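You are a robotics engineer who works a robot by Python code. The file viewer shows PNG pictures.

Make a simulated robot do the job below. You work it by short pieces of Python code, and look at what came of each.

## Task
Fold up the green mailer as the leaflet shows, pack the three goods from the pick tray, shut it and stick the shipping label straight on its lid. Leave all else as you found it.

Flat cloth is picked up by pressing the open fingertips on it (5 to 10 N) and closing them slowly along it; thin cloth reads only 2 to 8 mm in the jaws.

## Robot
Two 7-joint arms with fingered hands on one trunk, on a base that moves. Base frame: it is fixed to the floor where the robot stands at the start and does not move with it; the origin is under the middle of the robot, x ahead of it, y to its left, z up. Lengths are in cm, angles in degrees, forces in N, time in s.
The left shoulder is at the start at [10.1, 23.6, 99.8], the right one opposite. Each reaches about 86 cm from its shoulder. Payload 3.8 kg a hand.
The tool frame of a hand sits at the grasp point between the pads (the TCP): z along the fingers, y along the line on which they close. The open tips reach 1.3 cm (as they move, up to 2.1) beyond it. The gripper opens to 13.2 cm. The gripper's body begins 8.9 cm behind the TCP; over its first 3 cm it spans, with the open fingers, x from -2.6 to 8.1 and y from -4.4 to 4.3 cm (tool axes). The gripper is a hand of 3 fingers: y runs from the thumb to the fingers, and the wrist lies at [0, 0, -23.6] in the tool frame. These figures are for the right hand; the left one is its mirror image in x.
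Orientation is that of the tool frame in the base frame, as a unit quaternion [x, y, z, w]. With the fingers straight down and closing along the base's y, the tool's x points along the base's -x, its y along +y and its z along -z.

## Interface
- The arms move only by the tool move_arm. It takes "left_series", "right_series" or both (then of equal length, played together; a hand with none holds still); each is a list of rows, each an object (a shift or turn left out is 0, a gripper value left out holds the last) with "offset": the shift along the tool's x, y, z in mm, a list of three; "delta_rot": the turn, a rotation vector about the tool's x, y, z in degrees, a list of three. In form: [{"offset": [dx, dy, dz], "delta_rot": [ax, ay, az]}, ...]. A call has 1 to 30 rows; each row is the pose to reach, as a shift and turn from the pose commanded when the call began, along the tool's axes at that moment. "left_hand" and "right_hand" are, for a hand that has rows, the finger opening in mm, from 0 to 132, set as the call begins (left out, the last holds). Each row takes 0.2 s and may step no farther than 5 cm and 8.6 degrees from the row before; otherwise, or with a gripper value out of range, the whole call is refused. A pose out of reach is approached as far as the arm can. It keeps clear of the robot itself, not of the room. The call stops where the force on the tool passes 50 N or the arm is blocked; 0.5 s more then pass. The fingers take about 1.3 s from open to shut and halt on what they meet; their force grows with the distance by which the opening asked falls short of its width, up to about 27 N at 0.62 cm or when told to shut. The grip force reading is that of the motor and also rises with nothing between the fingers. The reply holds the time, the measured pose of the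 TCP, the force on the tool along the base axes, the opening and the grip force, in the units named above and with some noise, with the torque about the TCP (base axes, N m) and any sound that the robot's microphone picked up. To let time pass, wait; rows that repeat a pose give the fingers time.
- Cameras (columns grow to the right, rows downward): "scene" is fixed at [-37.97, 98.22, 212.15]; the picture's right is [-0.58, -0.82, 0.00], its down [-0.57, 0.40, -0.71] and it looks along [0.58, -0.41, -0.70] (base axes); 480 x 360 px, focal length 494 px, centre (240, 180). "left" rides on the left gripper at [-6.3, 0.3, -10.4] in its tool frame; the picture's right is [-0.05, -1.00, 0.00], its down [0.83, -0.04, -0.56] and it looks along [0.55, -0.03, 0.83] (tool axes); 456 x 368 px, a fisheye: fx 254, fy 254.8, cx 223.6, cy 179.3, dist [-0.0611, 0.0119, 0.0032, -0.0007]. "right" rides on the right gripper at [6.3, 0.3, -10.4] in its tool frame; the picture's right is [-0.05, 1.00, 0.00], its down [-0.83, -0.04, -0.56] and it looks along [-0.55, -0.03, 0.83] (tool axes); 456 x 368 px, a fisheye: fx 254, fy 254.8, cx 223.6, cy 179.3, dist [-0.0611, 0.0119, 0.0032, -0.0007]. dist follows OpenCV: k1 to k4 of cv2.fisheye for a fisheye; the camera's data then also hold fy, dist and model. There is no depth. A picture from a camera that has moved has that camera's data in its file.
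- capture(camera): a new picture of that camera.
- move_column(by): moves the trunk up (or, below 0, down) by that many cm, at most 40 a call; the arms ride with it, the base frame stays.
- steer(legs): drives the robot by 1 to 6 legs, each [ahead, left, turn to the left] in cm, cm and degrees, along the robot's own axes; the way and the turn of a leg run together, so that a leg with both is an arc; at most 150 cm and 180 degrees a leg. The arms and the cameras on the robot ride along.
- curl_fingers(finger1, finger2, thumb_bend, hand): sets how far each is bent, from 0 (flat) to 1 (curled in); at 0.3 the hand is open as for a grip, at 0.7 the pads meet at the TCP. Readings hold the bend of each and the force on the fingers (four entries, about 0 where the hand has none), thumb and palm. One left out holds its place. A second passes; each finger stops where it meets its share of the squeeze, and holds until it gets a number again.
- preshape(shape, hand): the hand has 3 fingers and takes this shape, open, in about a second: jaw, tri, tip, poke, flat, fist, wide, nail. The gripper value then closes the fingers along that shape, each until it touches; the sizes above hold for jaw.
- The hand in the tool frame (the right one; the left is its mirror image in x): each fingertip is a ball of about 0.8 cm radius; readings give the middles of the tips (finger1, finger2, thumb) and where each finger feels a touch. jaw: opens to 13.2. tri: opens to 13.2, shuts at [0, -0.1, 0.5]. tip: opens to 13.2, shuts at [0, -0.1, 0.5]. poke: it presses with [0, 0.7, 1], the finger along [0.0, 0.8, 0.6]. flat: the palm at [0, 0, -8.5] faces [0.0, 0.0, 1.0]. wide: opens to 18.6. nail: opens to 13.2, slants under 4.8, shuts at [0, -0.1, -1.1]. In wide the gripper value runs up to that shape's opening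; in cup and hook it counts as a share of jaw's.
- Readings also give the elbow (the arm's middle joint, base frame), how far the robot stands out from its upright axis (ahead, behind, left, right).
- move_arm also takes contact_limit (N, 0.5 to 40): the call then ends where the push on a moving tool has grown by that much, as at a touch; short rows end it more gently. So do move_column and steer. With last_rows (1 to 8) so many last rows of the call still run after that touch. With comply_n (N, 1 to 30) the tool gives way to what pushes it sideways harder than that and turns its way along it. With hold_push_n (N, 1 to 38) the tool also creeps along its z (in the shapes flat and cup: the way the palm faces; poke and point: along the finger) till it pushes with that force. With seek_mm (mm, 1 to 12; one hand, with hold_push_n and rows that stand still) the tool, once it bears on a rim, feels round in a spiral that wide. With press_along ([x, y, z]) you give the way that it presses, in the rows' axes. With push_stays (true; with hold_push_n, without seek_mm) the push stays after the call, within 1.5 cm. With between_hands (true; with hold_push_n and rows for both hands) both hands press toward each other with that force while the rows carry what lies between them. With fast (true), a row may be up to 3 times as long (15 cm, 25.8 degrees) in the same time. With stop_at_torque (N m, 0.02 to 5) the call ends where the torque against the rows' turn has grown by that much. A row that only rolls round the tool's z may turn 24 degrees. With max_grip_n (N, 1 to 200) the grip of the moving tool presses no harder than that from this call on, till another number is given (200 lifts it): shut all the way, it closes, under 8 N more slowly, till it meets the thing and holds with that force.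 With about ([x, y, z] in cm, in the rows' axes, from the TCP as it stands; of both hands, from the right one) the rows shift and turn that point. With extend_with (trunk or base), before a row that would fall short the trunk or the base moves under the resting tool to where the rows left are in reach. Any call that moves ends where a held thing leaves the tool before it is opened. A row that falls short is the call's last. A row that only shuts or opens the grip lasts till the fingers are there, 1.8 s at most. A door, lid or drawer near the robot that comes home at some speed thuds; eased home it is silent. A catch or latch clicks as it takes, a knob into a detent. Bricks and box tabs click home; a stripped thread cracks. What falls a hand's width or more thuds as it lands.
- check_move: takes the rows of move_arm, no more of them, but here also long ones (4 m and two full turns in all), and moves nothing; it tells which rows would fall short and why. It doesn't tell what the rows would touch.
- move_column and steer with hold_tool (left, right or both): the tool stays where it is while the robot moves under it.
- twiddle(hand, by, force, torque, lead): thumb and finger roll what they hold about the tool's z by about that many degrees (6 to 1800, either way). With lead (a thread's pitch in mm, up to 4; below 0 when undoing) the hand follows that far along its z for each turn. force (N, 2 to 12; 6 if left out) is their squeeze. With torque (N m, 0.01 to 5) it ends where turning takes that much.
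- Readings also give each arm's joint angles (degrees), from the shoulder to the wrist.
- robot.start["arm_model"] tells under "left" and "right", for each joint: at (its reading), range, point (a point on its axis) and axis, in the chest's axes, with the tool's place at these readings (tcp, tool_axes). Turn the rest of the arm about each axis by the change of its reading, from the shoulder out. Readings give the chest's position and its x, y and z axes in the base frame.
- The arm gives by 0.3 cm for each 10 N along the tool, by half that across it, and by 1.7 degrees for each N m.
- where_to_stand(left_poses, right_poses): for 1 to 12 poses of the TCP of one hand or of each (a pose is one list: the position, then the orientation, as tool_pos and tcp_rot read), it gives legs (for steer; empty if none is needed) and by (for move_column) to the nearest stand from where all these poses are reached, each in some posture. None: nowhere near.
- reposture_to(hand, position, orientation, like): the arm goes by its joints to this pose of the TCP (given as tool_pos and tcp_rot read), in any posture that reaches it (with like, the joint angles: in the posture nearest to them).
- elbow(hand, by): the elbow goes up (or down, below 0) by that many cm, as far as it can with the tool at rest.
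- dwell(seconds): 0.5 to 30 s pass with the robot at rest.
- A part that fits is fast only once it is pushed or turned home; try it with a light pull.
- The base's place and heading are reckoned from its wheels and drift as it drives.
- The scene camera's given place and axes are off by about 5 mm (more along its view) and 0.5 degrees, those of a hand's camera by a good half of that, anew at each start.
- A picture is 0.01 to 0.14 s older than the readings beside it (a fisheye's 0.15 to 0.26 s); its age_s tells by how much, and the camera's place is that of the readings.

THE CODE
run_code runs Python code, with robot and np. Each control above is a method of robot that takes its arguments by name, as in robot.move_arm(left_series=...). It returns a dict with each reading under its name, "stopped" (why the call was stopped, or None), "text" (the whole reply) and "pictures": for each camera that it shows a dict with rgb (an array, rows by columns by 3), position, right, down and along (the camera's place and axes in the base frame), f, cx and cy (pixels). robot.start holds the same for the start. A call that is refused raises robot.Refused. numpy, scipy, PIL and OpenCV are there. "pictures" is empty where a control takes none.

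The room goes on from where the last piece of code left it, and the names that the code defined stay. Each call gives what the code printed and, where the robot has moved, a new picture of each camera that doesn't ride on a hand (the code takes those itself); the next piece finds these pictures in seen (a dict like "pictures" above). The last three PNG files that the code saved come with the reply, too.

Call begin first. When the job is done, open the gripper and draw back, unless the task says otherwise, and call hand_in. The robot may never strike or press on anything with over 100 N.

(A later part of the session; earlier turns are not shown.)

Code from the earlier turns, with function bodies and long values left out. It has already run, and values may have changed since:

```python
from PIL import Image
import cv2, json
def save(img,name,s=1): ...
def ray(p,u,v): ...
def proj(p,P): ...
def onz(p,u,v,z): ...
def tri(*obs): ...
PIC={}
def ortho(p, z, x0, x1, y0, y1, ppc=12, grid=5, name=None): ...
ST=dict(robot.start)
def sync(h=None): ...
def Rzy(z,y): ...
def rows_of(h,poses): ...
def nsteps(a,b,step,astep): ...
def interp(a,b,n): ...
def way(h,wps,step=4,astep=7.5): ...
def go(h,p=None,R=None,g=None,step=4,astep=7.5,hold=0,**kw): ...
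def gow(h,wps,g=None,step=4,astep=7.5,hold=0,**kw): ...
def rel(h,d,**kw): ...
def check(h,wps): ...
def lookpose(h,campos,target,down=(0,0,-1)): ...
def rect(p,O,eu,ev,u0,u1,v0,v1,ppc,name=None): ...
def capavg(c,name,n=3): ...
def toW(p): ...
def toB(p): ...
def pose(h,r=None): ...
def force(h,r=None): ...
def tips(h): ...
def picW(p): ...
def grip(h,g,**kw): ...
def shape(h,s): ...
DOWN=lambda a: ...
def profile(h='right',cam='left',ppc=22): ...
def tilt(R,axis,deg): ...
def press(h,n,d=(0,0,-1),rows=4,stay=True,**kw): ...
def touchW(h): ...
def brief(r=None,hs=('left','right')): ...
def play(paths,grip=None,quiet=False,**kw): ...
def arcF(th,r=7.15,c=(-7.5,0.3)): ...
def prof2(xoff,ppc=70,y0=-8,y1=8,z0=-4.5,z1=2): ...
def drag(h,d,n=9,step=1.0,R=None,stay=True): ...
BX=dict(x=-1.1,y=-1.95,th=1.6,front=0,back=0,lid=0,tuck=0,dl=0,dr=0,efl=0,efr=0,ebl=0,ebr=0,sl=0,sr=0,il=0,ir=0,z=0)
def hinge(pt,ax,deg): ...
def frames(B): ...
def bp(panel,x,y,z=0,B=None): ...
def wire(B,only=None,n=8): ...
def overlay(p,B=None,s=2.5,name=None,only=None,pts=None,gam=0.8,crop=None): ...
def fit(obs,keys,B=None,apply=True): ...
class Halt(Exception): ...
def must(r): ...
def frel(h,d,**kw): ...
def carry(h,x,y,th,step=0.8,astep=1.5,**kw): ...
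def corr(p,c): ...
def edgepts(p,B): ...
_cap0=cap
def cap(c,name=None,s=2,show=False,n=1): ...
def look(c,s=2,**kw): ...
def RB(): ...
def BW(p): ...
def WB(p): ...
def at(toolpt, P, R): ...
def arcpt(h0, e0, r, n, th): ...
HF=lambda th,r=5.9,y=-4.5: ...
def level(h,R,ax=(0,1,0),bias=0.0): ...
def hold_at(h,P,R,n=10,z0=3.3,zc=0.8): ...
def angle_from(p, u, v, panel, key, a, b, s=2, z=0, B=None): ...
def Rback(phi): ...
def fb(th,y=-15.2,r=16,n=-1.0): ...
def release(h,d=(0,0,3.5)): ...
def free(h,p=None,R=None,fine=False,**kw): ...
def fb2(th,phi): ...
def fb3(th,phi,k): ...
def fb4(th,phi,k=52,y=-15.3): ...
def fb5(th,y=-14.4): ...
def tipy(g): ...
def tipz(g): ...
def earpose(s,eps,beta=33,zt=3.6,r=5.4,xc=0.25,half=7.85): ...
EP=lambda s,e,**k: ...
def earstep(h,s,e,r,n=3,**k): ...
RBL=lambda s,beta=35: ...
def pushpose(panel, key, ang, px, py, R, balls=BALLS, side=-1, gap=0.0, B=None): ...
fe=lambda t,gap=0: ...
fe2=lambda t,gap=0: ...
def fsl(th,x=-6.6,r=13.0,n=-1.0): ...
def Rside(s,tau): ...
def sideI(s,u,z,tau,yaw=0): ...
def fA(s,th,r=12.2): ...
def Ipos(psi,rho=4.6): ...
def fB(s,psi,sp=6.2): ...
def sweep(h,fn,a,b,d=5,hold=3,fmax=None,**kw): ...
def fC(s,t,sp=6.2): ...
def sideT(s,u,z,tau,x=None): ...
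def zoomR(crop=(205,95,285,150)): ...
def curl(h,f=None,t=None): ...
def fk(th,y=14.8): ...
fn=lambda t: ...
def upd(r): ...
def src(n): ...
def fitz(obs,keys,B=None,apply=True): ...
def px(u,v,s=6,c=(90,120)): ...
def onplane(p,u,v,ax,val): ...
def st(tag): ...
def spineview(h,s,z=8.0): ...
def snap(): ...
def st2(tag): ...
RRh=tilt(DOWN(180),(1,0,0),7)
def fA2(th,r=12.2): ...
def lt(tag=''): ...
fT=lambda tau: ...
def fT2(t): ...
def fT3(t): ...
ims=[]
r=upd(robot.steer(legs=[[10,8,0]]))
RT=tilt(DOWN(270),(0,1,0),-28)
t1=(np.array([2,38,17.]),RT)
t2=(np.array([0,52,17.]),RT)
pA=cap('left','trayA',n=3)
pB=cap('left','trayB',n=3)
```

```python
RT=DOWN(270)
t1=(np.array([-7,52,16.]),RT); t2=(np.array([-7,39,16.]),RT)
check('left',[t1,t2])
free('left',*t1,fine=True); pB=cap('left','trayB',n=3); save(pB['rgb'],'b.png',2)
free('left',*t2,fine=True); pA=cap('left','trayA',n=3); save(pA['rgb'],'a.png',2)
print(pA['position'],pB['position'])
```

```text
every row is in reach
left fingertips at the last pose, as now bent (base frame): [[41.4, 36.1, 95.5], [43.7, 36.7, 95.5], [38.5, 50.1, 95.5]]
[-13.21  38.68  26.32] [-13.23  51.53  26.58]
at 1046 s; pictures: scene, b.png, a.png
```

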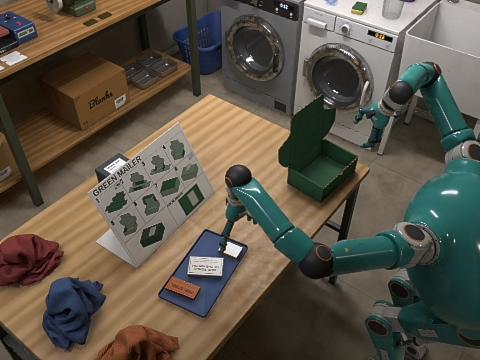

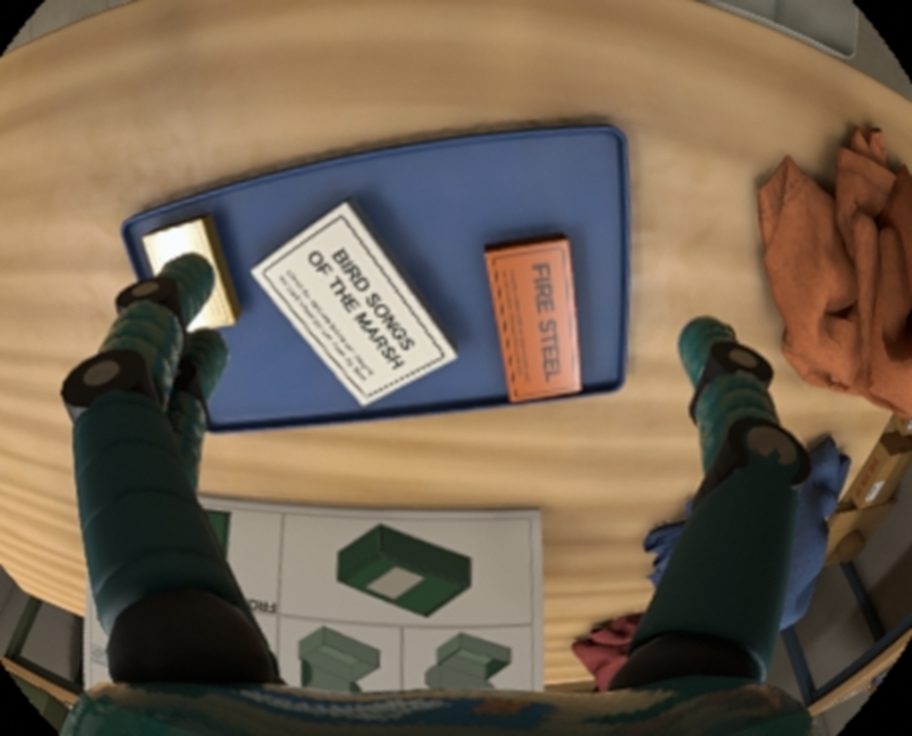

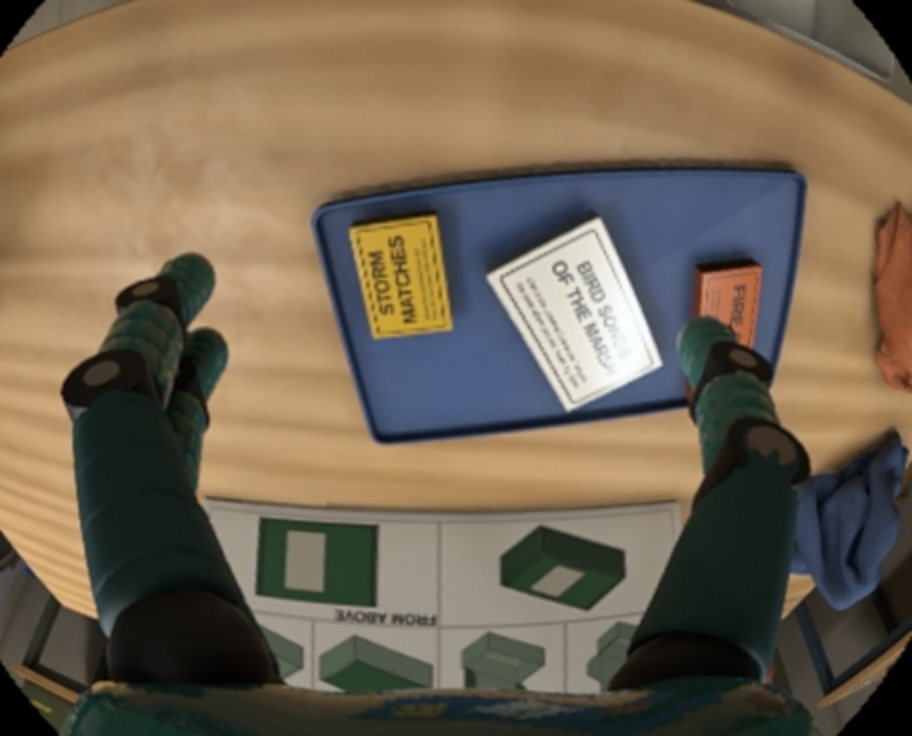

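```python
def h2(u,v): return ((u+0.5)/2-0.5,(v+0.5)/2-0.5)
pts={'m1':((349,228),(143,238)),'m2':((437,214),(204,219)),'m3':((453,329),(222,325)),
 'b1':((487,275),(251,272)),'b2':((600,217),(346,203)),'b3':((662,364),(458,356)),'b4':((568,410),(364,405)),
 'f1':((699,270),(485,251)),'f2':((762,264),(568,238)),
 't1':((317,210),(125,222)),'t2':((802,174),(620,129)),'t3':((378,441),(208,431))}
G={}
for k,(a,b) in pts.items():
    X,e=tri((pA,*h2(*a)),(pB,*h2(*b))); G[k]=X; print(k,X.round(2),e)
ortho(pB,2.0,-12,14,28,66,ppc=22,name='b.png'); ortho(pA,2.0,-12,14,28,66,ppc=22,name='a.png');
```

```text
m1 [-4.34 33.78  1.49] [0.13, 0.13]
m2 [-5.26 38.35  1.46] [0.1, 0.1]
m3 [ 0.49 39.48  3.26] [0.14, 0.14]
b1 [-2.11 41.14  1.77] [0.1, 0.1]
b2 [-6.01 46.77  1.74] [0.02, 0.02]
b3 [ 3.28 53.15  1.17] [0.04, 0.04]
b4 [ 7.19 47.39  1.34] [0.1, 0.1]
f1 [-3.25 54.19  0.59] [0.02, 0.02]
f2 [-4.51 58.61  1.  ] [0.03, 0.03]
t1 [-5.12 31.84  0.6 ] [0.07, 0.07]
t2 [-10.86  60.96  -0.06] [0.08, 0.08]
t3 [11.43 34.83  0.53] [0.16, 0.16]
at 1046 s; pictures: b.png, a.png
```

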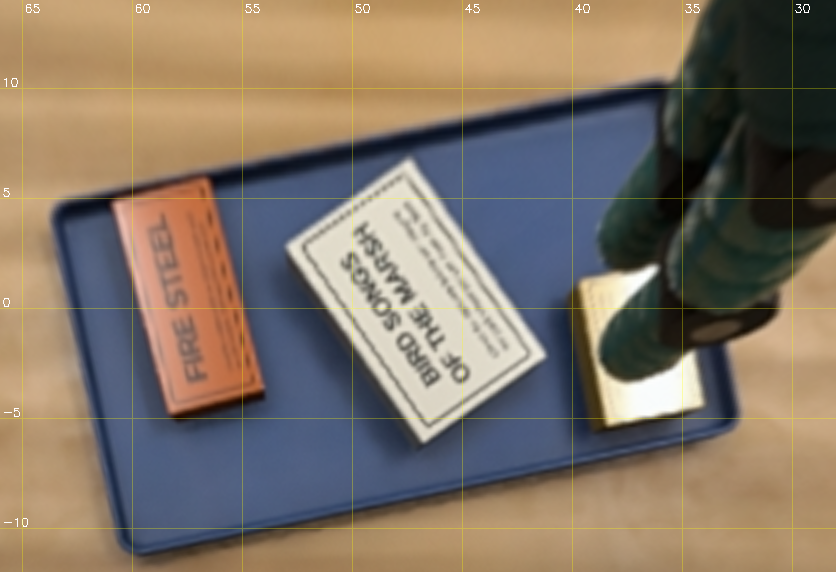

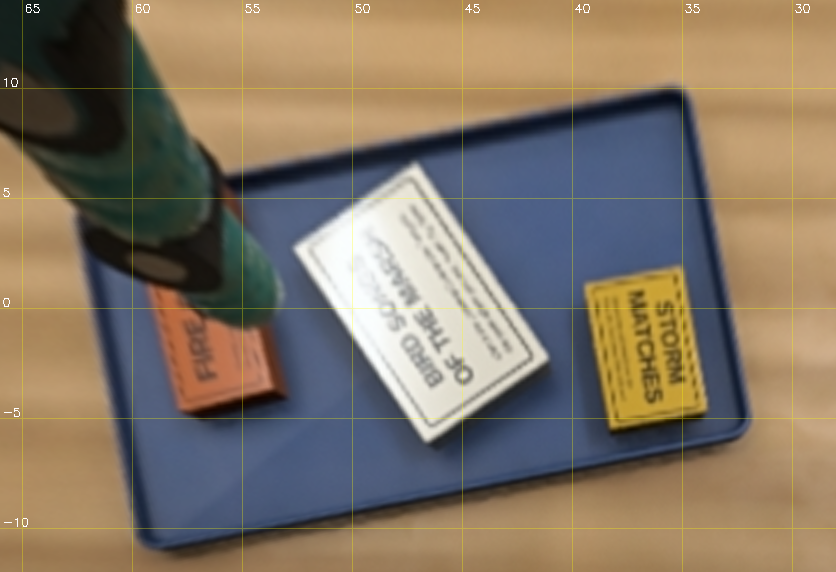

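```python
ims=[]
for g in (74,50,0):
    grip('left',g,n=6,quiet=True)
    q=_cap0('left',None,2,False,2); p_,R_=pose('left')
    im=rect(q,p_,R_.apply([0,1,0]),R_.apply([0,0,1]),-9,9,-9,2,30)
    im=np.ascontiguousarray((255*(im/255.)**0.5).astype(np.uint8))
    for u in range(-8,9,1): cv2.line(im,((u+9)*30,0),((u+9)*30,330),(255,255,0) if u%2==0 else (90,90,0),1); cv2.putText(im,str(u),((u+9)*30+2,325),0,0.35,(255,0,0),1)
    for v in range(-8,2,2): cv2.line(im,(0,(v+9)*30),(540,(v+9)*30),(255,255,0),1); cv2.putText(im,str(v),(2,(v+9)*30-2),0,0.35,(255,0,0),1)
    ims.append(im); print(ST['left_fingertips'])
Image.fromarray(np.vstack(ims)).save('a.png')
```

```text
[[-1.23, 4.52, 0.49], [1.21, 4.49, 0.41], [-0.04, -4.61, 0.38]]
[[-1.18, 3.24, 0.59], [1.18, 3.17, 0.62], [-0.05, -3.34, 0.48]]
[[-1.22, 0.03, 0.28], [1.15, 0.0, 0.29], [0.0, -0.16, 0.18]]
at 1054 s; pictures: scene, a.png
```

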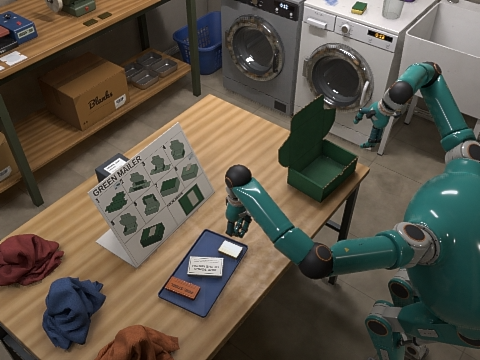

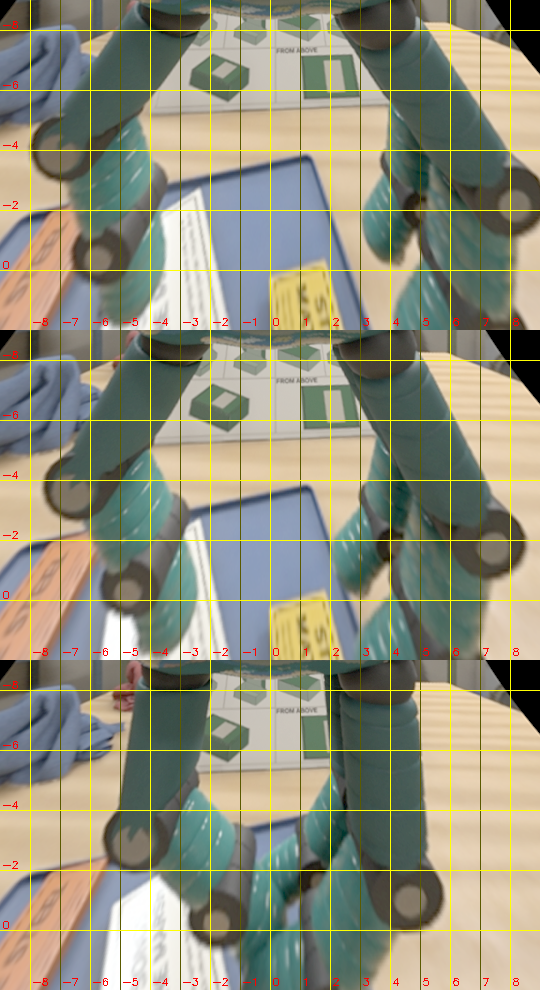

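```python
c1=np.array([0.3,47.0]); R1=DOWN(304.4)
grip('left',88,n=6,quiet=True)
free('left',(c1[0],c1[1],9),R1,fine=True)
p=cap('left',n=3)
P1=[(-2.15,41.2,2),(-6.1,46.7,2),(2.75,52.8,2),(6.7,47.25,2)]
overlay(p,B=False,s=2,name='left.png',pts=np.array(P1))
ortho(p,2.0,-10,10,36,58,ppc=30,name='a.png'); pC=p
```

```text
at 1058 s; pictures: scene, left.png, a.png
```

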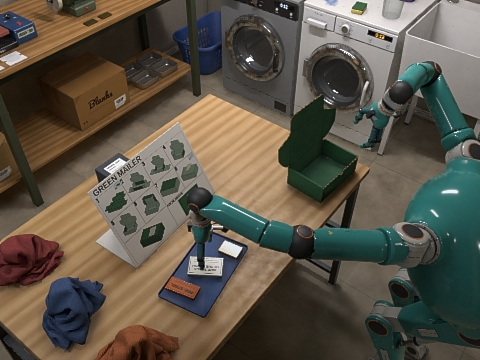

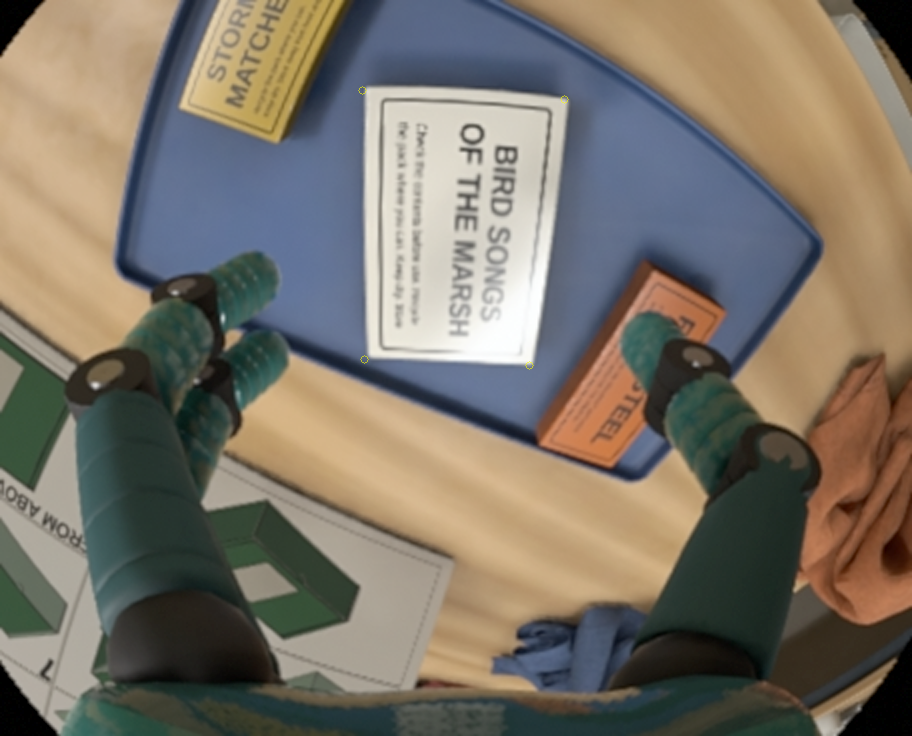

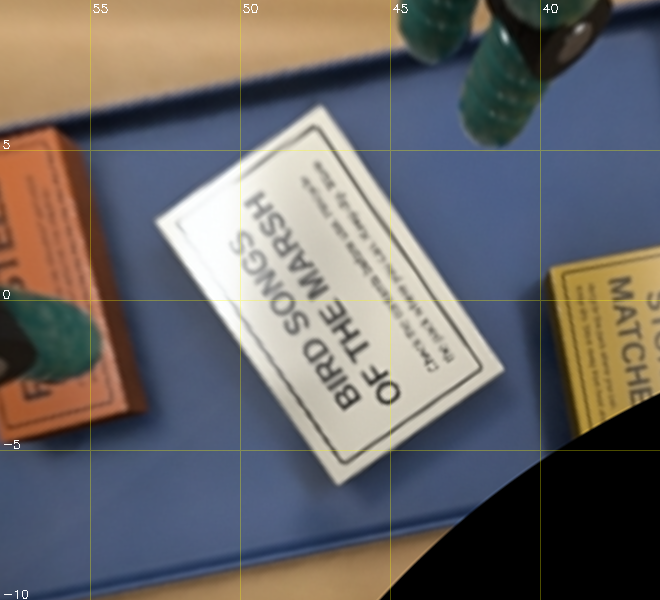

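```python
def descend(h,tgt,lim=2.5,step=0.4):
    ps=way(h,[tgt],step)
    for i in range(0,len(ps),30):
        r=upd(robot.move_arm(**{h+'_series':rows_of(h,ps[i:i+30])},contact_limit=lim)); sync(h)
        if r['stopped']: break
    return r
free('left',(0.2,47.0,3.2),R1,fine=True)
r=descend('left',(np.array([0.2,47.0,1.0]),R1),step=0.25); brief(r,['left'])
zt=pose('left')[0][2]; print('touch z',zt)
go('left',(0.2,47.0,zt+0.25),R1,hold=1,quiet=True)
r=grip('left',55,n=8,max_grip_n=14); print(ST['left_grip_force'])
r=go('left',(0.2,47.0,zt+3),R1,step=0.8,hold=3)
look('left',2,B=False);
```

```text
L p [ 0.18 46.93  1.78] z [ 0.01  0.01 -1.  ] y [ 0.56 -0.83 -0.  ] F [-0.1 -0.4  0.1] w 8.69 ff [0.4, 0.0, 0.1, 0.0] T [array([ 1.96, 41.47,  0.39]), None, None]
  ** stopped in row 7 (left hand) the force on the tool changed by as much as was asked; the commanded pose now lies on the row's line, as far along as the tool got
STOPPED: stopped in row 7 (left hand): the force on the tool changed by as much as was asked; the commanded pose now lies on the row's line, as far along as th
touch z 1.780000000000001
L p [ 0.29 47.01  2.1 ] z [-0. -0. -1.] y [ 0.56 -0.83 -0.  ] F [ 0.1 -0.4  0.1] w 6.29 ff [6.9, 7.2, 13.9, 0.0] T [array([ 0.98, 43.81,  1.62]), array([ 3.05, 45.08,  1.57]), array([-1.84, 50.07,  1.75])]
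13.8
L p [ 0.17 47.24  4.85] z [-0. -0. -1.] y [ 0.56 -0.83 -0.  ] F [-0.   0.7 -1.1] w 6.31 ff [6.9, 7.1, 14.0, 0.0] T [array([ 0.95, 44.03,  4.35]), array([ 2.87, 45.36,  4.29]), array([-1.99, 50.38,  4.48])]
at 1066 s; pictures: scene, left.png
```

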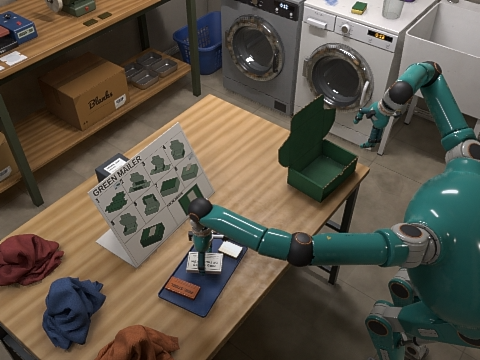

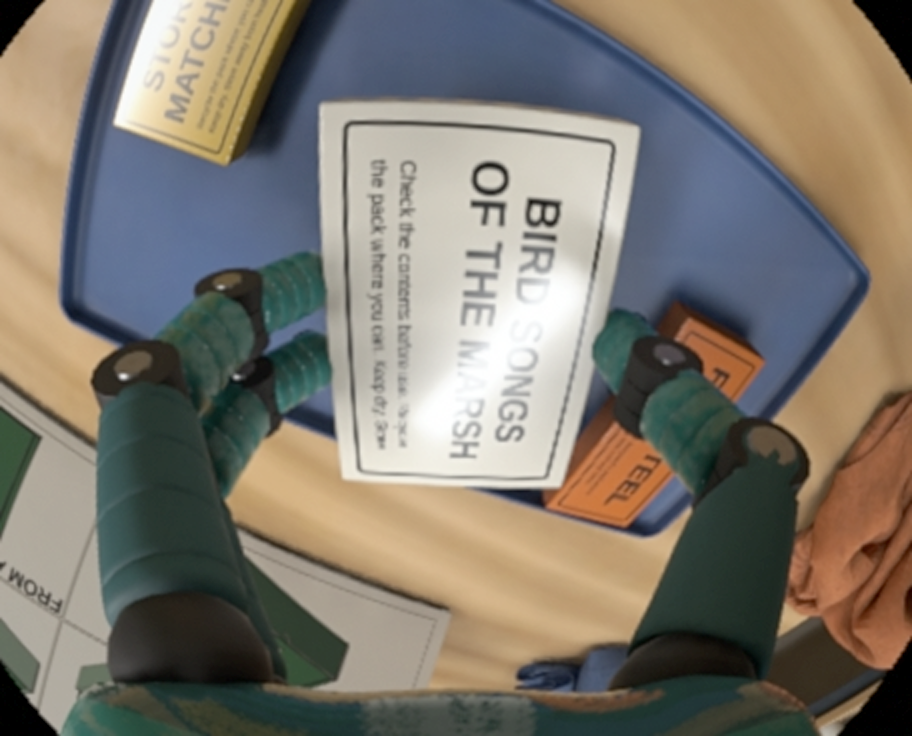

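```python
free('right',*lookpose('right',BW((-10,-30,24)),BW((0,0,6)),down=(0,0,1)) if False else (np.array([-16,-38,22.]),RB()*Rside(-1,35)))
RP=RB()*DOWN(270)
w=[(np.array([-3,40,13.5]),DOWN(290)),(BW((-2,10,13.5)),RP),(BW((0.3,-3.2,13.0)),RP)]
check('left',w+[(BW((0.5,-3.2,2)),RP)])
must(gow('left',w,step=3,hold=2))
look('left',2,gam=0.7,only=['base','front','back','sl','sr','il','ir','lid']); look('right',2,gam=0.7);
```

```text
every row is in reach
left fingertips at the last pose, as now bent (base frame): [[56.2, -13.3, 81.8], [58.6, -12.8, 81.8], [55.6, -5.1, 81.9]]
L p [ -6.84 -15.87  13.36] z [-0. -0. -1.] y [-0.07 -1.    0.  ] F [ 0.  -0.3 -0.8] w 6.33 ff [6.7, 6.9, 13.7, 0.1] T [array([ -8.32, -18.88,  12.9 ]), array([ -5.76, -18.97,  12.89]), array([ -6.57, -12.06,  12.94])]
at 1075 s; pictures: scene, left.png, right.png
```

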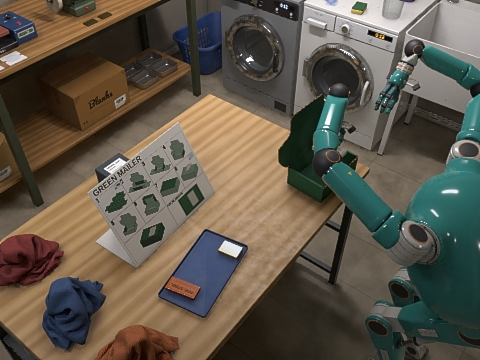

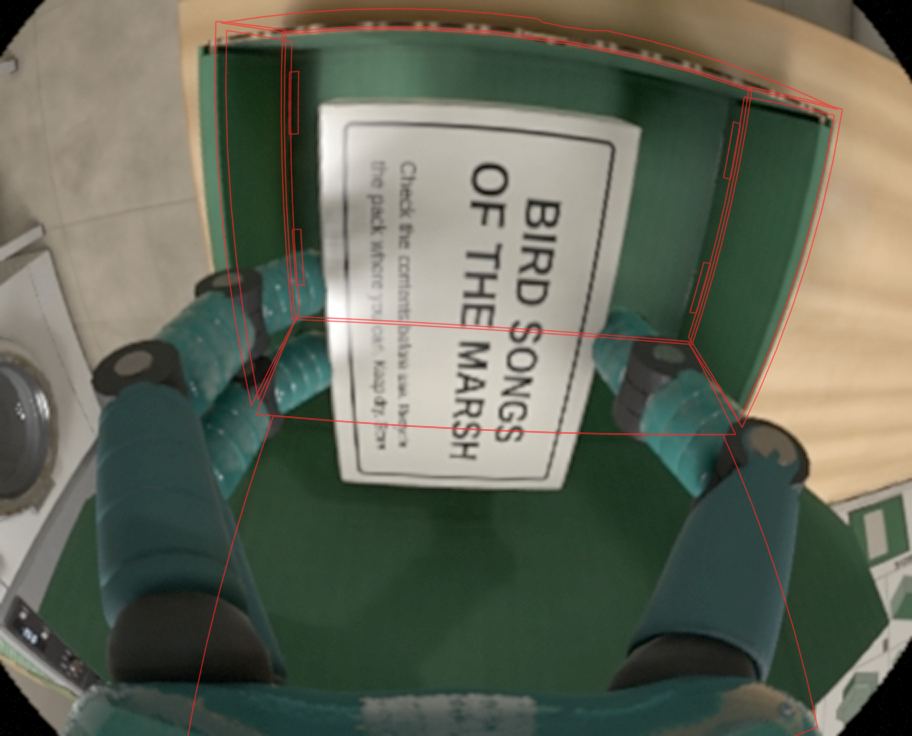

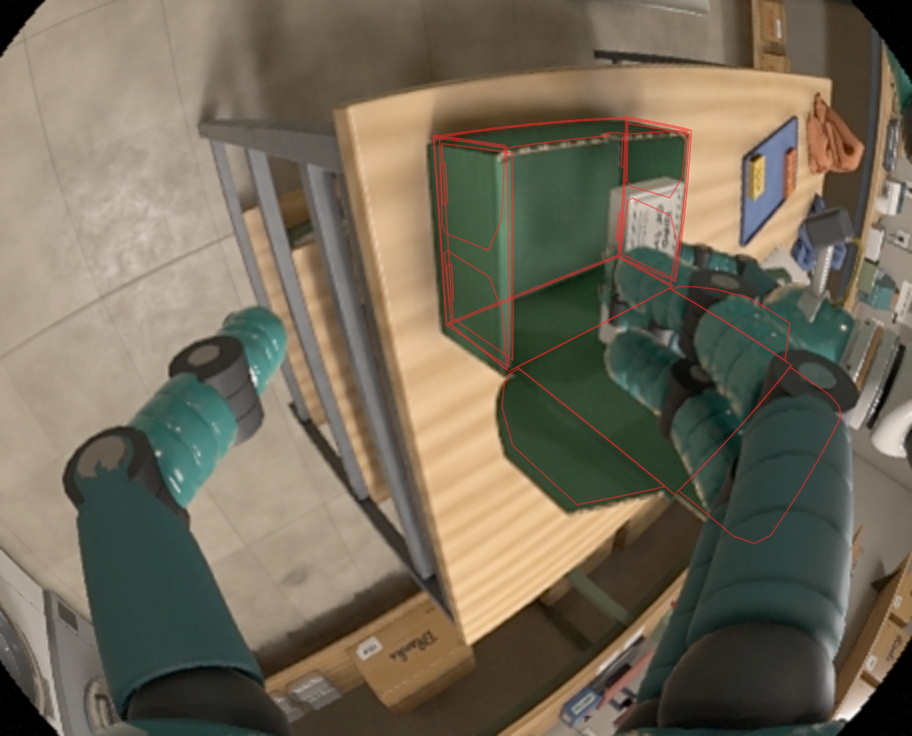

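```python
pl=PIC['left']; pr=PIC['right']
fitz([(pl,2,[(('front',-14.97,-11.2,-0.14),(215,45)),(('front',-14.97,11.2,-0.14),(824,117))]),
      (pr,2,[(('sr',-7.7,-11.45,-0.28),(429,145)),(('sr',7.7,-11.45,-0.28),(442,334)),(('sr',7.7,-19,-0.28),(505,374)),(('sr',-7.7,-19,-0.28),(499,151))])],['x','y','th'])
RP=RB()*DOWN(270)
free('left',BW((0.6,-3.2,10.5)),RP,fine=True)
r=go('left',BW((0.6,-3.2,3.6)),RP,step=1.5,hold=2); must(r)
r=descend('left',(BW((0.6,-3.2,1.3)),RP),step=0.25); brief(r,['left']); print(WB(pose('left')[0]))
look('left',2,gam=0.7,only=['base','front','back','sl','sr','il','ir','lid']);
```

```text
{'x': -6.52, 'y': -13.13, 'th': -3.9} res px [-0.8 -2.9  3.1 -0.1 -0.9  0.3 -0.   0.2 -1.2  1.4  0.1  4.4]
L p [ -6.05 -16.12   3.46] z [-0. -0. -1.] y [-0.07 -1.    0.  ] F [ 0.1  0.1 -0.8] w 6.33 ff [6.9, 6.9, 13.8, 0.1] T [array([ -7.39, -19.2 ,   2.97]), array([ -5.09, -19.32,   2.91]), array([ -5.8 , -12.32,   3.09])]
L p [ -5.92 -16.28   1.91] z [-0. -0. -1.] y [-0.07 -1.    0.  ] F [-0.4  0.4  0.8] w 6.31 ff [6.8, 6.9, 13.9, 0.0] T [array([ -7.31, -19.27,   1.36]), array([ -4.93, -19.42,   1.48]), array([ -5.72, -12.51,   1.57])]
  ** stopped in row 9 (left hand) the force on the tool changed by as much as was asked; the commanded pose now lies on the row's line, as far along as the tool got
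STOPPED: stopped in row 9 (left hand): the force on the tool changed by as much as was asked; the commanded pose now lies on the row's line, as far along as th
[ 0.82 -3.1   1.91]
at 1080 s; pictures: scene, left.png
```

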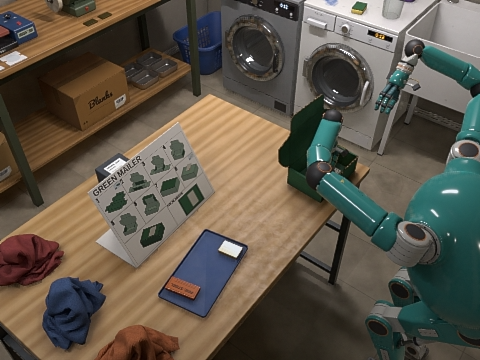

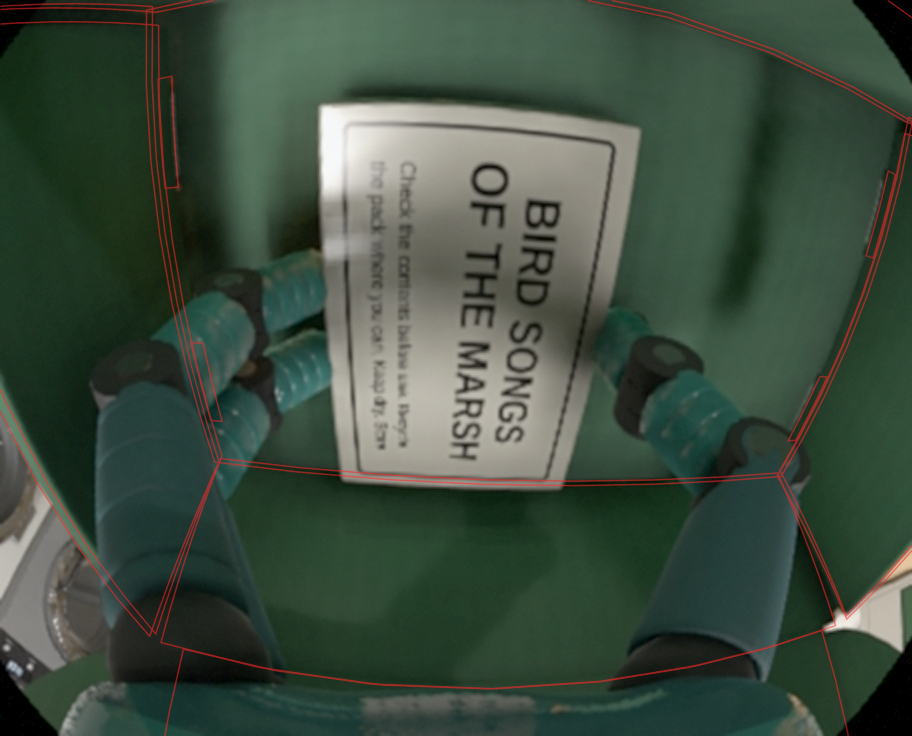

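```python
grip('left',75,n=4,quiet=True)
release('left',(0,0,3.2))
free('left',BW((0.7,3.6,5.0)),RP,g=20,hold=3)
free('left',BW((0.7,4.0,2.0)),RP,step=1.0)
r=go('left',BW((0.7,1.9,2.0)),RP,step=0.4,hold=2)
free('left',BW((0.7,3.2,2.2)),RP)
free('left',BW((-1,2,13.5)),RP,g=70,hold=2)
look('left',2,gam=0.7,only=['base','front','back','sl','sr','il','ir','lid']);
def boxview(h,z,name='a.png'):
    q=cap(h,n=2); im=rect(q,BW((0,0,z)),RB().apply([0,-1,0]),RB().apply([-1,0,0]),-13,13,-10,10,30)
    im=np.ascontiguousarray((255*(im/255.)**0.7).astype(np.uint8))
    for u in range(-12,13,2): cv2.line(im,((u+13)*30,0),((u+13)*30,600),(160,160,0),1); cv2.putText(im,str(-u),((u+13)*30+2,12),0,0.4,(255,255,255),1)
    for v in range(-8,9,2): cv2.line(im,(0,(v+10)*30),(780,(v+10)*30),(160,160,0),1); cv2.putText(im,str(-v),(2,(v+10)*30-2),0,0.4,(255,255,255),1)
    Image.fromarray(im).save(name)
boxview('left',2.0)
```

```text
L p [ -5.69 -11.09   2.02] z [ 0.    0.01 -1.  ] y [-0.07 -1.   -0.01] F [-0.3  0.1 -0. ] w 1.96 ff [0.0, 0.1, 0.0, 0.1] T None
at 1089 s; pictures: scene, left.png, a.png
```

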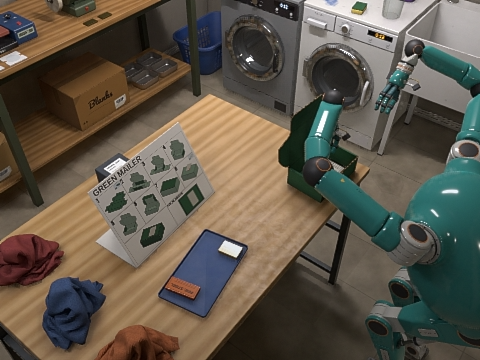

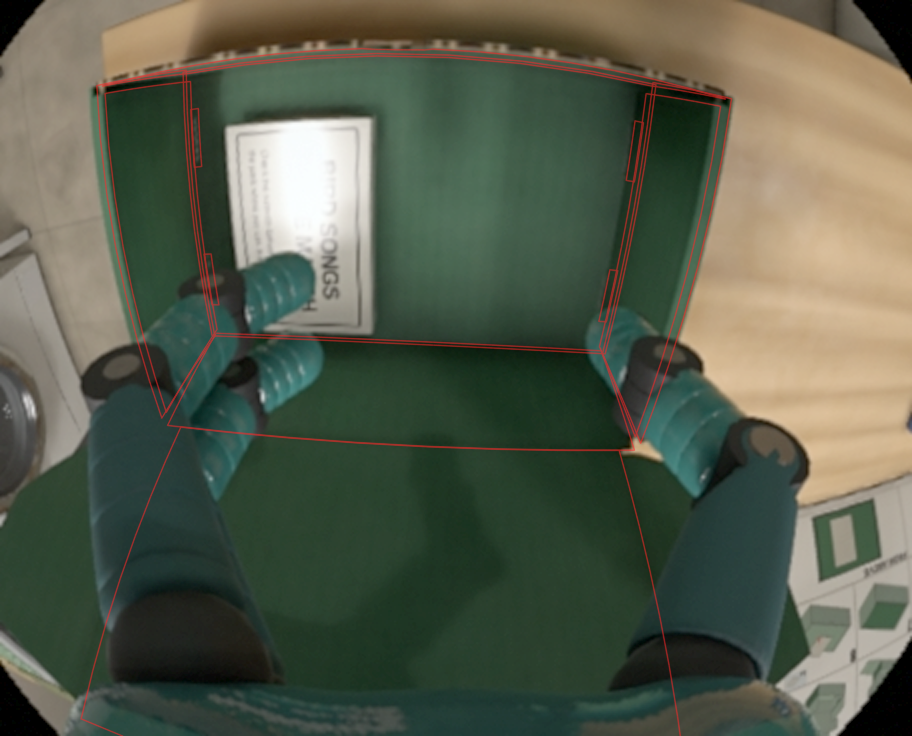

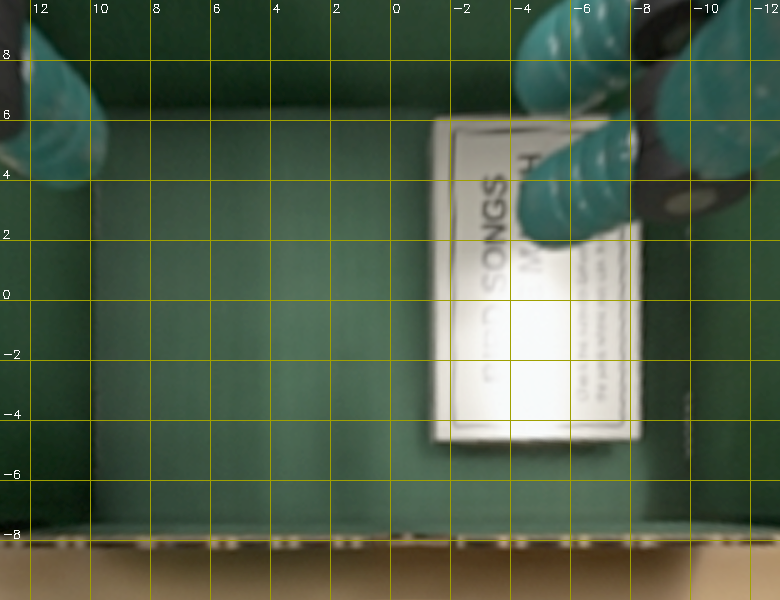

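```python
R2=DOWN(284.7)
w=[(np.array([-6,20,14.]),DOWN(275)),(np.array([0.6,57.4,9.]),R2)]
check('left',w+[(np.array([0.6,57.4,1.8]),R2)])
must(gow('left',w,g=56,hold=3,quiet=True))
free('left',*w[-1],fine=True)
p=cap('left',n=3); pD=p
overlay(p,B=False,s=2,name='left.png')
ortho(p,1.7,-9,10,50,66,ppc=35,grid=2,name='a.png');
```

```text
left hand would fall short: row 2, 3 (row 2: the arm is stretched; short by 6.6 cm and 1.0 degrees; no clear posture reaches the last pose from here; it does with the base 7.1 cm ahead and 7.1 to the left; it does with the tool turned by [29.0, -7.0, 0.0] degrees about the base axes; with extend_with the robot looks for a place from which the rows are in reach)
left fingertips at the last pose, as now bent (base frame): [[43.9, 58.9, 81.4], [45.9, 60.3, 81.3], [40.4, 67.0, 81.5]]
   >> ['left hand out of reach, approached as far as the arm can: row 17 (row 17: the arm is stretched; short by 2.7 cm and 1.0 degrees)']
  [left off by 6.27 cm 2.0 deg] chest axes: [[0.8056, 0.242, -0.5408], [-0.2877, 0.9577, 0.0001], [0.5179, 0.1555, 0.8412]]
   >> ['left hand out of reach, approached as far as the arm can: row 1 (row 1: the arm is stretched; short by 2.9 cm and 1.0 degrees)']
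  [left off by 6.21 cm 1.6 deg] chest axes: [[0.8057, 0.242, -0.5406], [-0.2877, 0.9577, 0.0], [0.5178, 0.1555, 0.8413]]
Traceback (most recent call last):
  File "code174", line 5, in <module>
    free('left',*w[-1],fine=True)
    ~~~~^^^^^^^^^^^^^^^^^^^^^^^^^
  File "code58", line 16, in free
    if np.linalg.norm(m[0]-tgt[0])>1.5 or np.degrees((m[1].inv()*tgt[1]).magnitude())>5: raise Halt('short '+h+str(m[0])+[l for l in r['text'].split('\n') if 'reach' in l].__str__())
                                                                                         ^^^^^^^^^^^^^^^^^^^^^^^^^^^^^^^^^^^^^^^^^^^^^^^^^^^^^^^^^^^^^^^^^^^^^^^^^^^^^^^^^^^^^^^^^^^^^
Halt: short left[-0.38 51.35  9.97]['left hand out of reach, approached as far as the arm can: row 1 (row 1: the arm is stretched; short by 2.9 cm and 1.0 degrees)']
at 1093 s; pictures: scene
```

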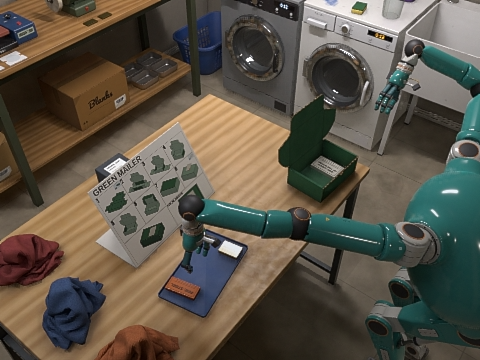

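```python
free('left',(-4,44,14),R2)
free('right',(-20,-42,24),RB()*Rside(-1,30))
r=upd(robot.steer(legs=[[0,12,0]])); sync(); brief(r); print(r['robot x, y, heading'])
check('left',[(np.array([0.6,57.4,9.]),R2),(np.array([0.6,57.4,1.8]),R2),(np.array([-4,40,13.]),R2),(BW((0.6,3.5,13)),RP),(BW((0.6,-3.5,4)),RP)])
free('left',(0.6,57.4,9.),R2,fine=True)
p=cap('left',n=3); pD=p
overlay(p,B=False,s=2,name='left.png')
ortho(p,1.7,-9,10,50,66,ppc=35,grid=2,name='a.png');
```

```text
L p [-4.23 56.04 13.92] z [ 0.01  0.   -1.  ] y [ 0.25 -0.97 -0.  ] F [ 0.4  0.2 -0.4] w 5.62 ff [0.1, 0.0, 0.1, 0.0] T None
R p [-19.86 -30.06  24.  ] z [ 0.03  0.5  -0.87] y [0.06 0.86 0.5 ] F [ 0.2  0.  -0.5] w 7.91 ff [0.0, 0.0, 0.0, 0.0] T None
[0.05, -6.41, 16.6]
every row is in reach
left fingertips at the last pose, as now bent (base frame): [[57.0, -13.6, 83.5], [59.3, -13.1, 83.5], [56.5, -6.3, 83.6]]
at 1100 s; pictures: scene, left.png, a.png
```

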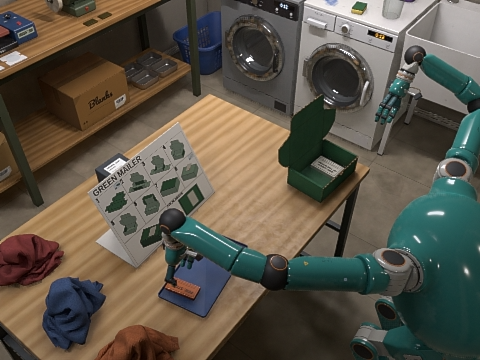

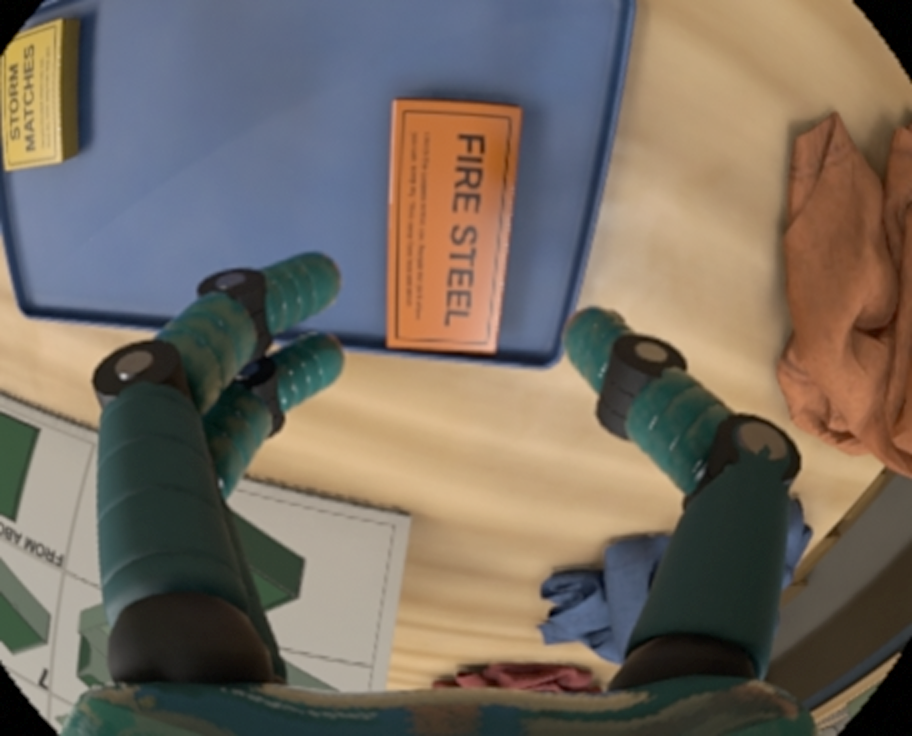

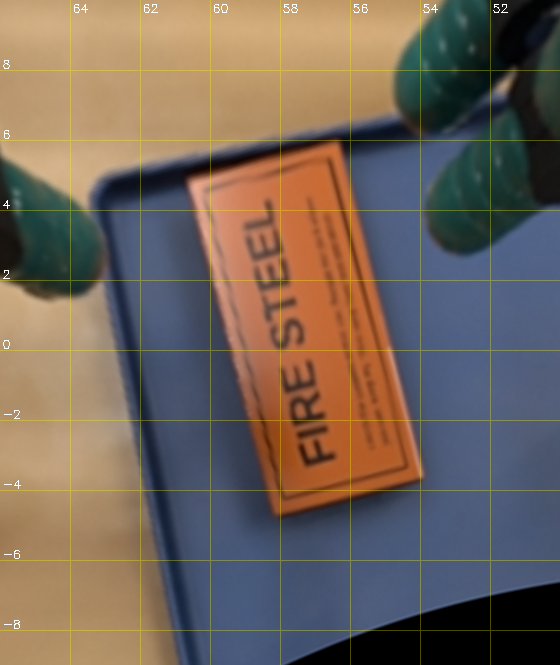

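```python
def pick(c,R,gclose,zg=1.95):
    free('left',(c[0],c[1],3.2),R,fine=True)
    r=descend('left',(np.array([c[0],c[1],1.2]),R),step=0.25)
    zt=pose('left')[0][2]; print('touch z',zt,touchW('left'))
    go('left',(c[0],c[1],zt+0.15),R,hold=1,quiet=True)
    r=grip('left',gclose,n=8,max_grip_n=12)
    r=go('left',(c[0],c[1],zt+3),R,step=0.8,hold=3); must(r)
pick((0.6,57.2),DOWN(284.4),32)
cap('left','h',n=1); save(PIC['h']['rgb'],'a.png',1.5)
if 3.4<ST['left_width']<4.8:
    w=[(np.array([-3,50,13.5]),DOWN(280)),(BW((-2,14,13.5)),RP),(BW((0.3,3.2,13.0)),RP)]
    must(gow('left',w,step=3,hold=2))
    look('left',2,gam=0.7,only=['base','front','back','sl','sr','il','ir','lid']);
```

```text
touch z 1.8900000000000003 [None, array([ 2.27, 53.98,  0.54]), None]
L p [ 0.81 57.08  1.97] z [-0. -0. -1.] y [ 0.25 -0.97  0.  ] F [ 0.1  0.1 -0. ] w 4.2 ff [5.1, 5.2, 10.4, 0.0] T [array([ 0.22, 54.57,  1.53]), array([ 2.58, 55.1 ,  1.42]), array([ 0.22, 59.2 ,  1.56])]
L p [ 0.84 57.04  4.92] z [-0. -0. -1.] y [ 0.25 -0.97  0.  ] F [-0.   0.1 -0.5] w 4.2 ff [5.1, 5.2, 10.3, 0.0] T [array([ 0.35, 54.53,  4.39]), array([ 2.54, 55.02,  4.42]), array([ 0.26, 59.13,  4.51])]
L p [-6.02 -9.86 13.27] z [ 0.   -0.01 -1.  ] y [-0.07 -1.    0.01] F [-0.  -0.1 -0.6] w 4.18 ff [5.3, 5.1, 10.3, 0.0] T [array([ -7.24, -12.08,  12.83]), array([ -4.91, -12.18,  12.75]), array([-5.85, -7.72, 12.85])]
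at 1114 s; pictures: scene, a.png, left.png
```

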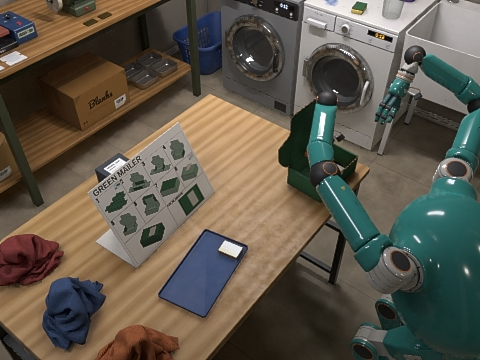

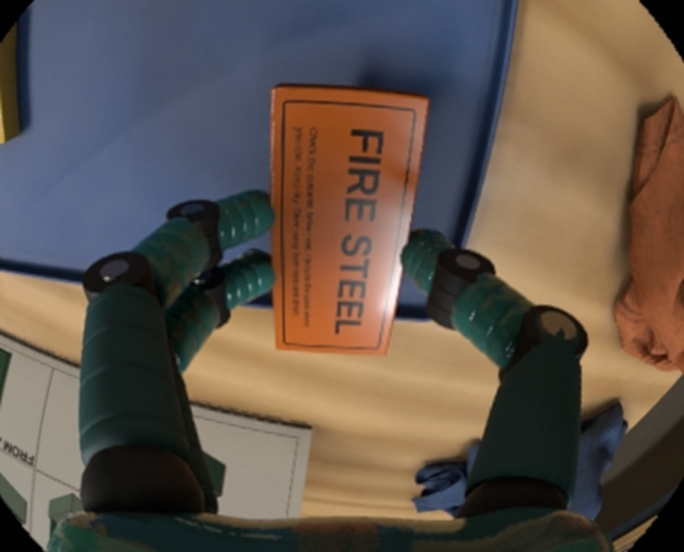

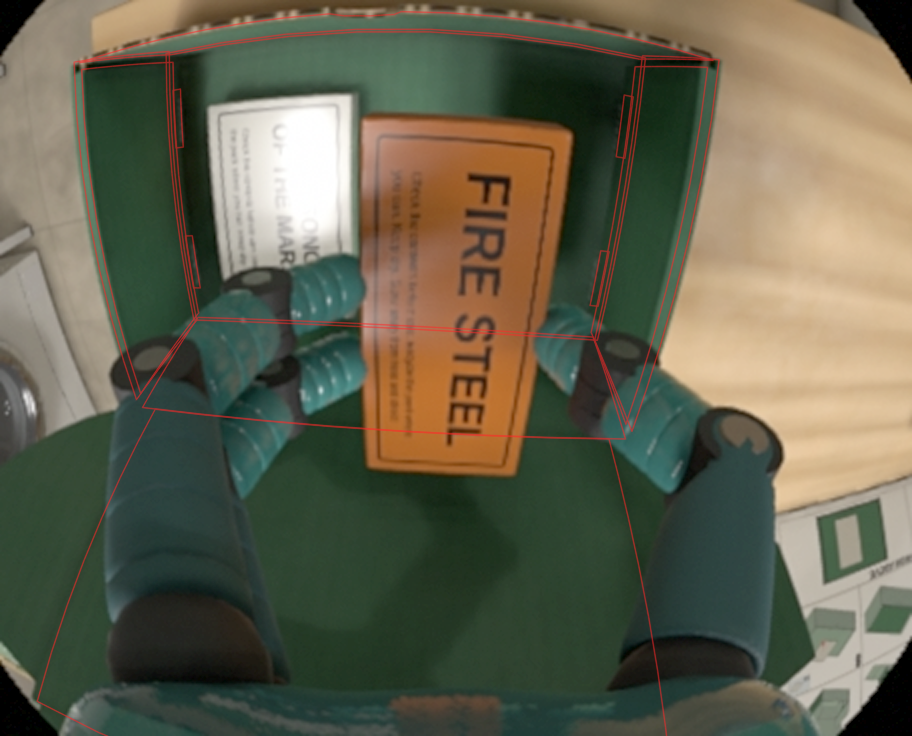

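```python
free('left',BW((0.8,3.5,10.5)),RP,fine=True)
r=go('left',BW((0.8,3.5,3.4)),RP,step=1.5,hold=2); must(r)
r=descend('left',(BW((0.8,3.5,1.2)),RP),step=0.25); print(WB(pose('left')[0]),force('left').round(1),touchW('left'))
grip('left',53,n=4,quiet=True)
release('left',(0,0,3.2))
free('left',BW((-1,2,13.5)),RP,g=70,hold=2)
boxview('left',1.8)
```

```text
L p [-5.37 -9.59  3.38] z [-0.  0. -1.] y [-0.07 -1.   -0.  ] F [-0.2  0.2 -0.7] w 4.18 ff [5.3, 5.0, 10.3, 0.0] T [array([ -6.61, -11.82,   2.89]), array([ -4.34, -11.93,   2.91]), array([-5.29, -7.36,  3.07])]
[0.87 3.59 1.87] [-0.  -0.4  0.2] [array([ -6.69, -11.82,   1.38]), array([ -4.41, -11.95,   1.31]), array([-5.26, -7.4 ,  1.5 ])]
at 1123 s; pictures: scene, a.png
```

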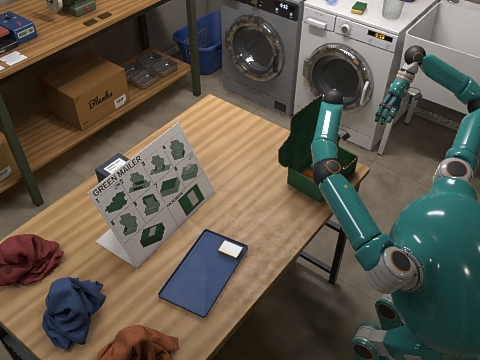

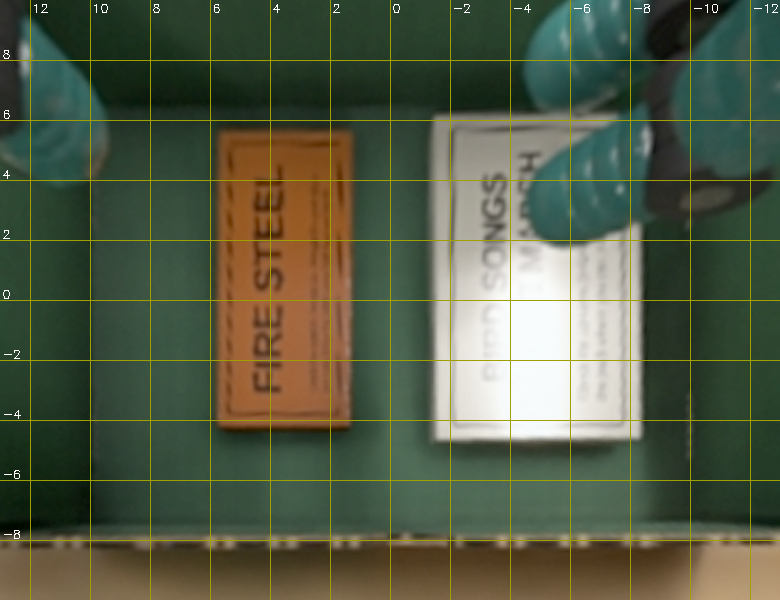

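```python
R3=DOWN(280)
w=[(np.array([-6,15,14.]),DOWN(275)),(np.array([-1.75,36.65,9.]),R3)]
must(gow('left',w,g=56,hold=3,quiet=True))
free('left',*w[-1],fine=True)
p=cap('left',n=3); pE=p
overlay(p,B=False,s=2,name='left.png')
ortho(p,2.0,-9,6,29,44,ppc=40,grid=2,name='a.png');
for nm,(a,b) in {'m_nl':((437,214),None)}.items(): pass
print(onz(pD,*h2(64,160),2.0),onz(pD,*h2(78,151),0.45))
```

```text
[ 1.01 39.94  2.  ] [ 1.02 39.52  0.45]
at 1128 s; pictures: scene, left.png, a.png
```

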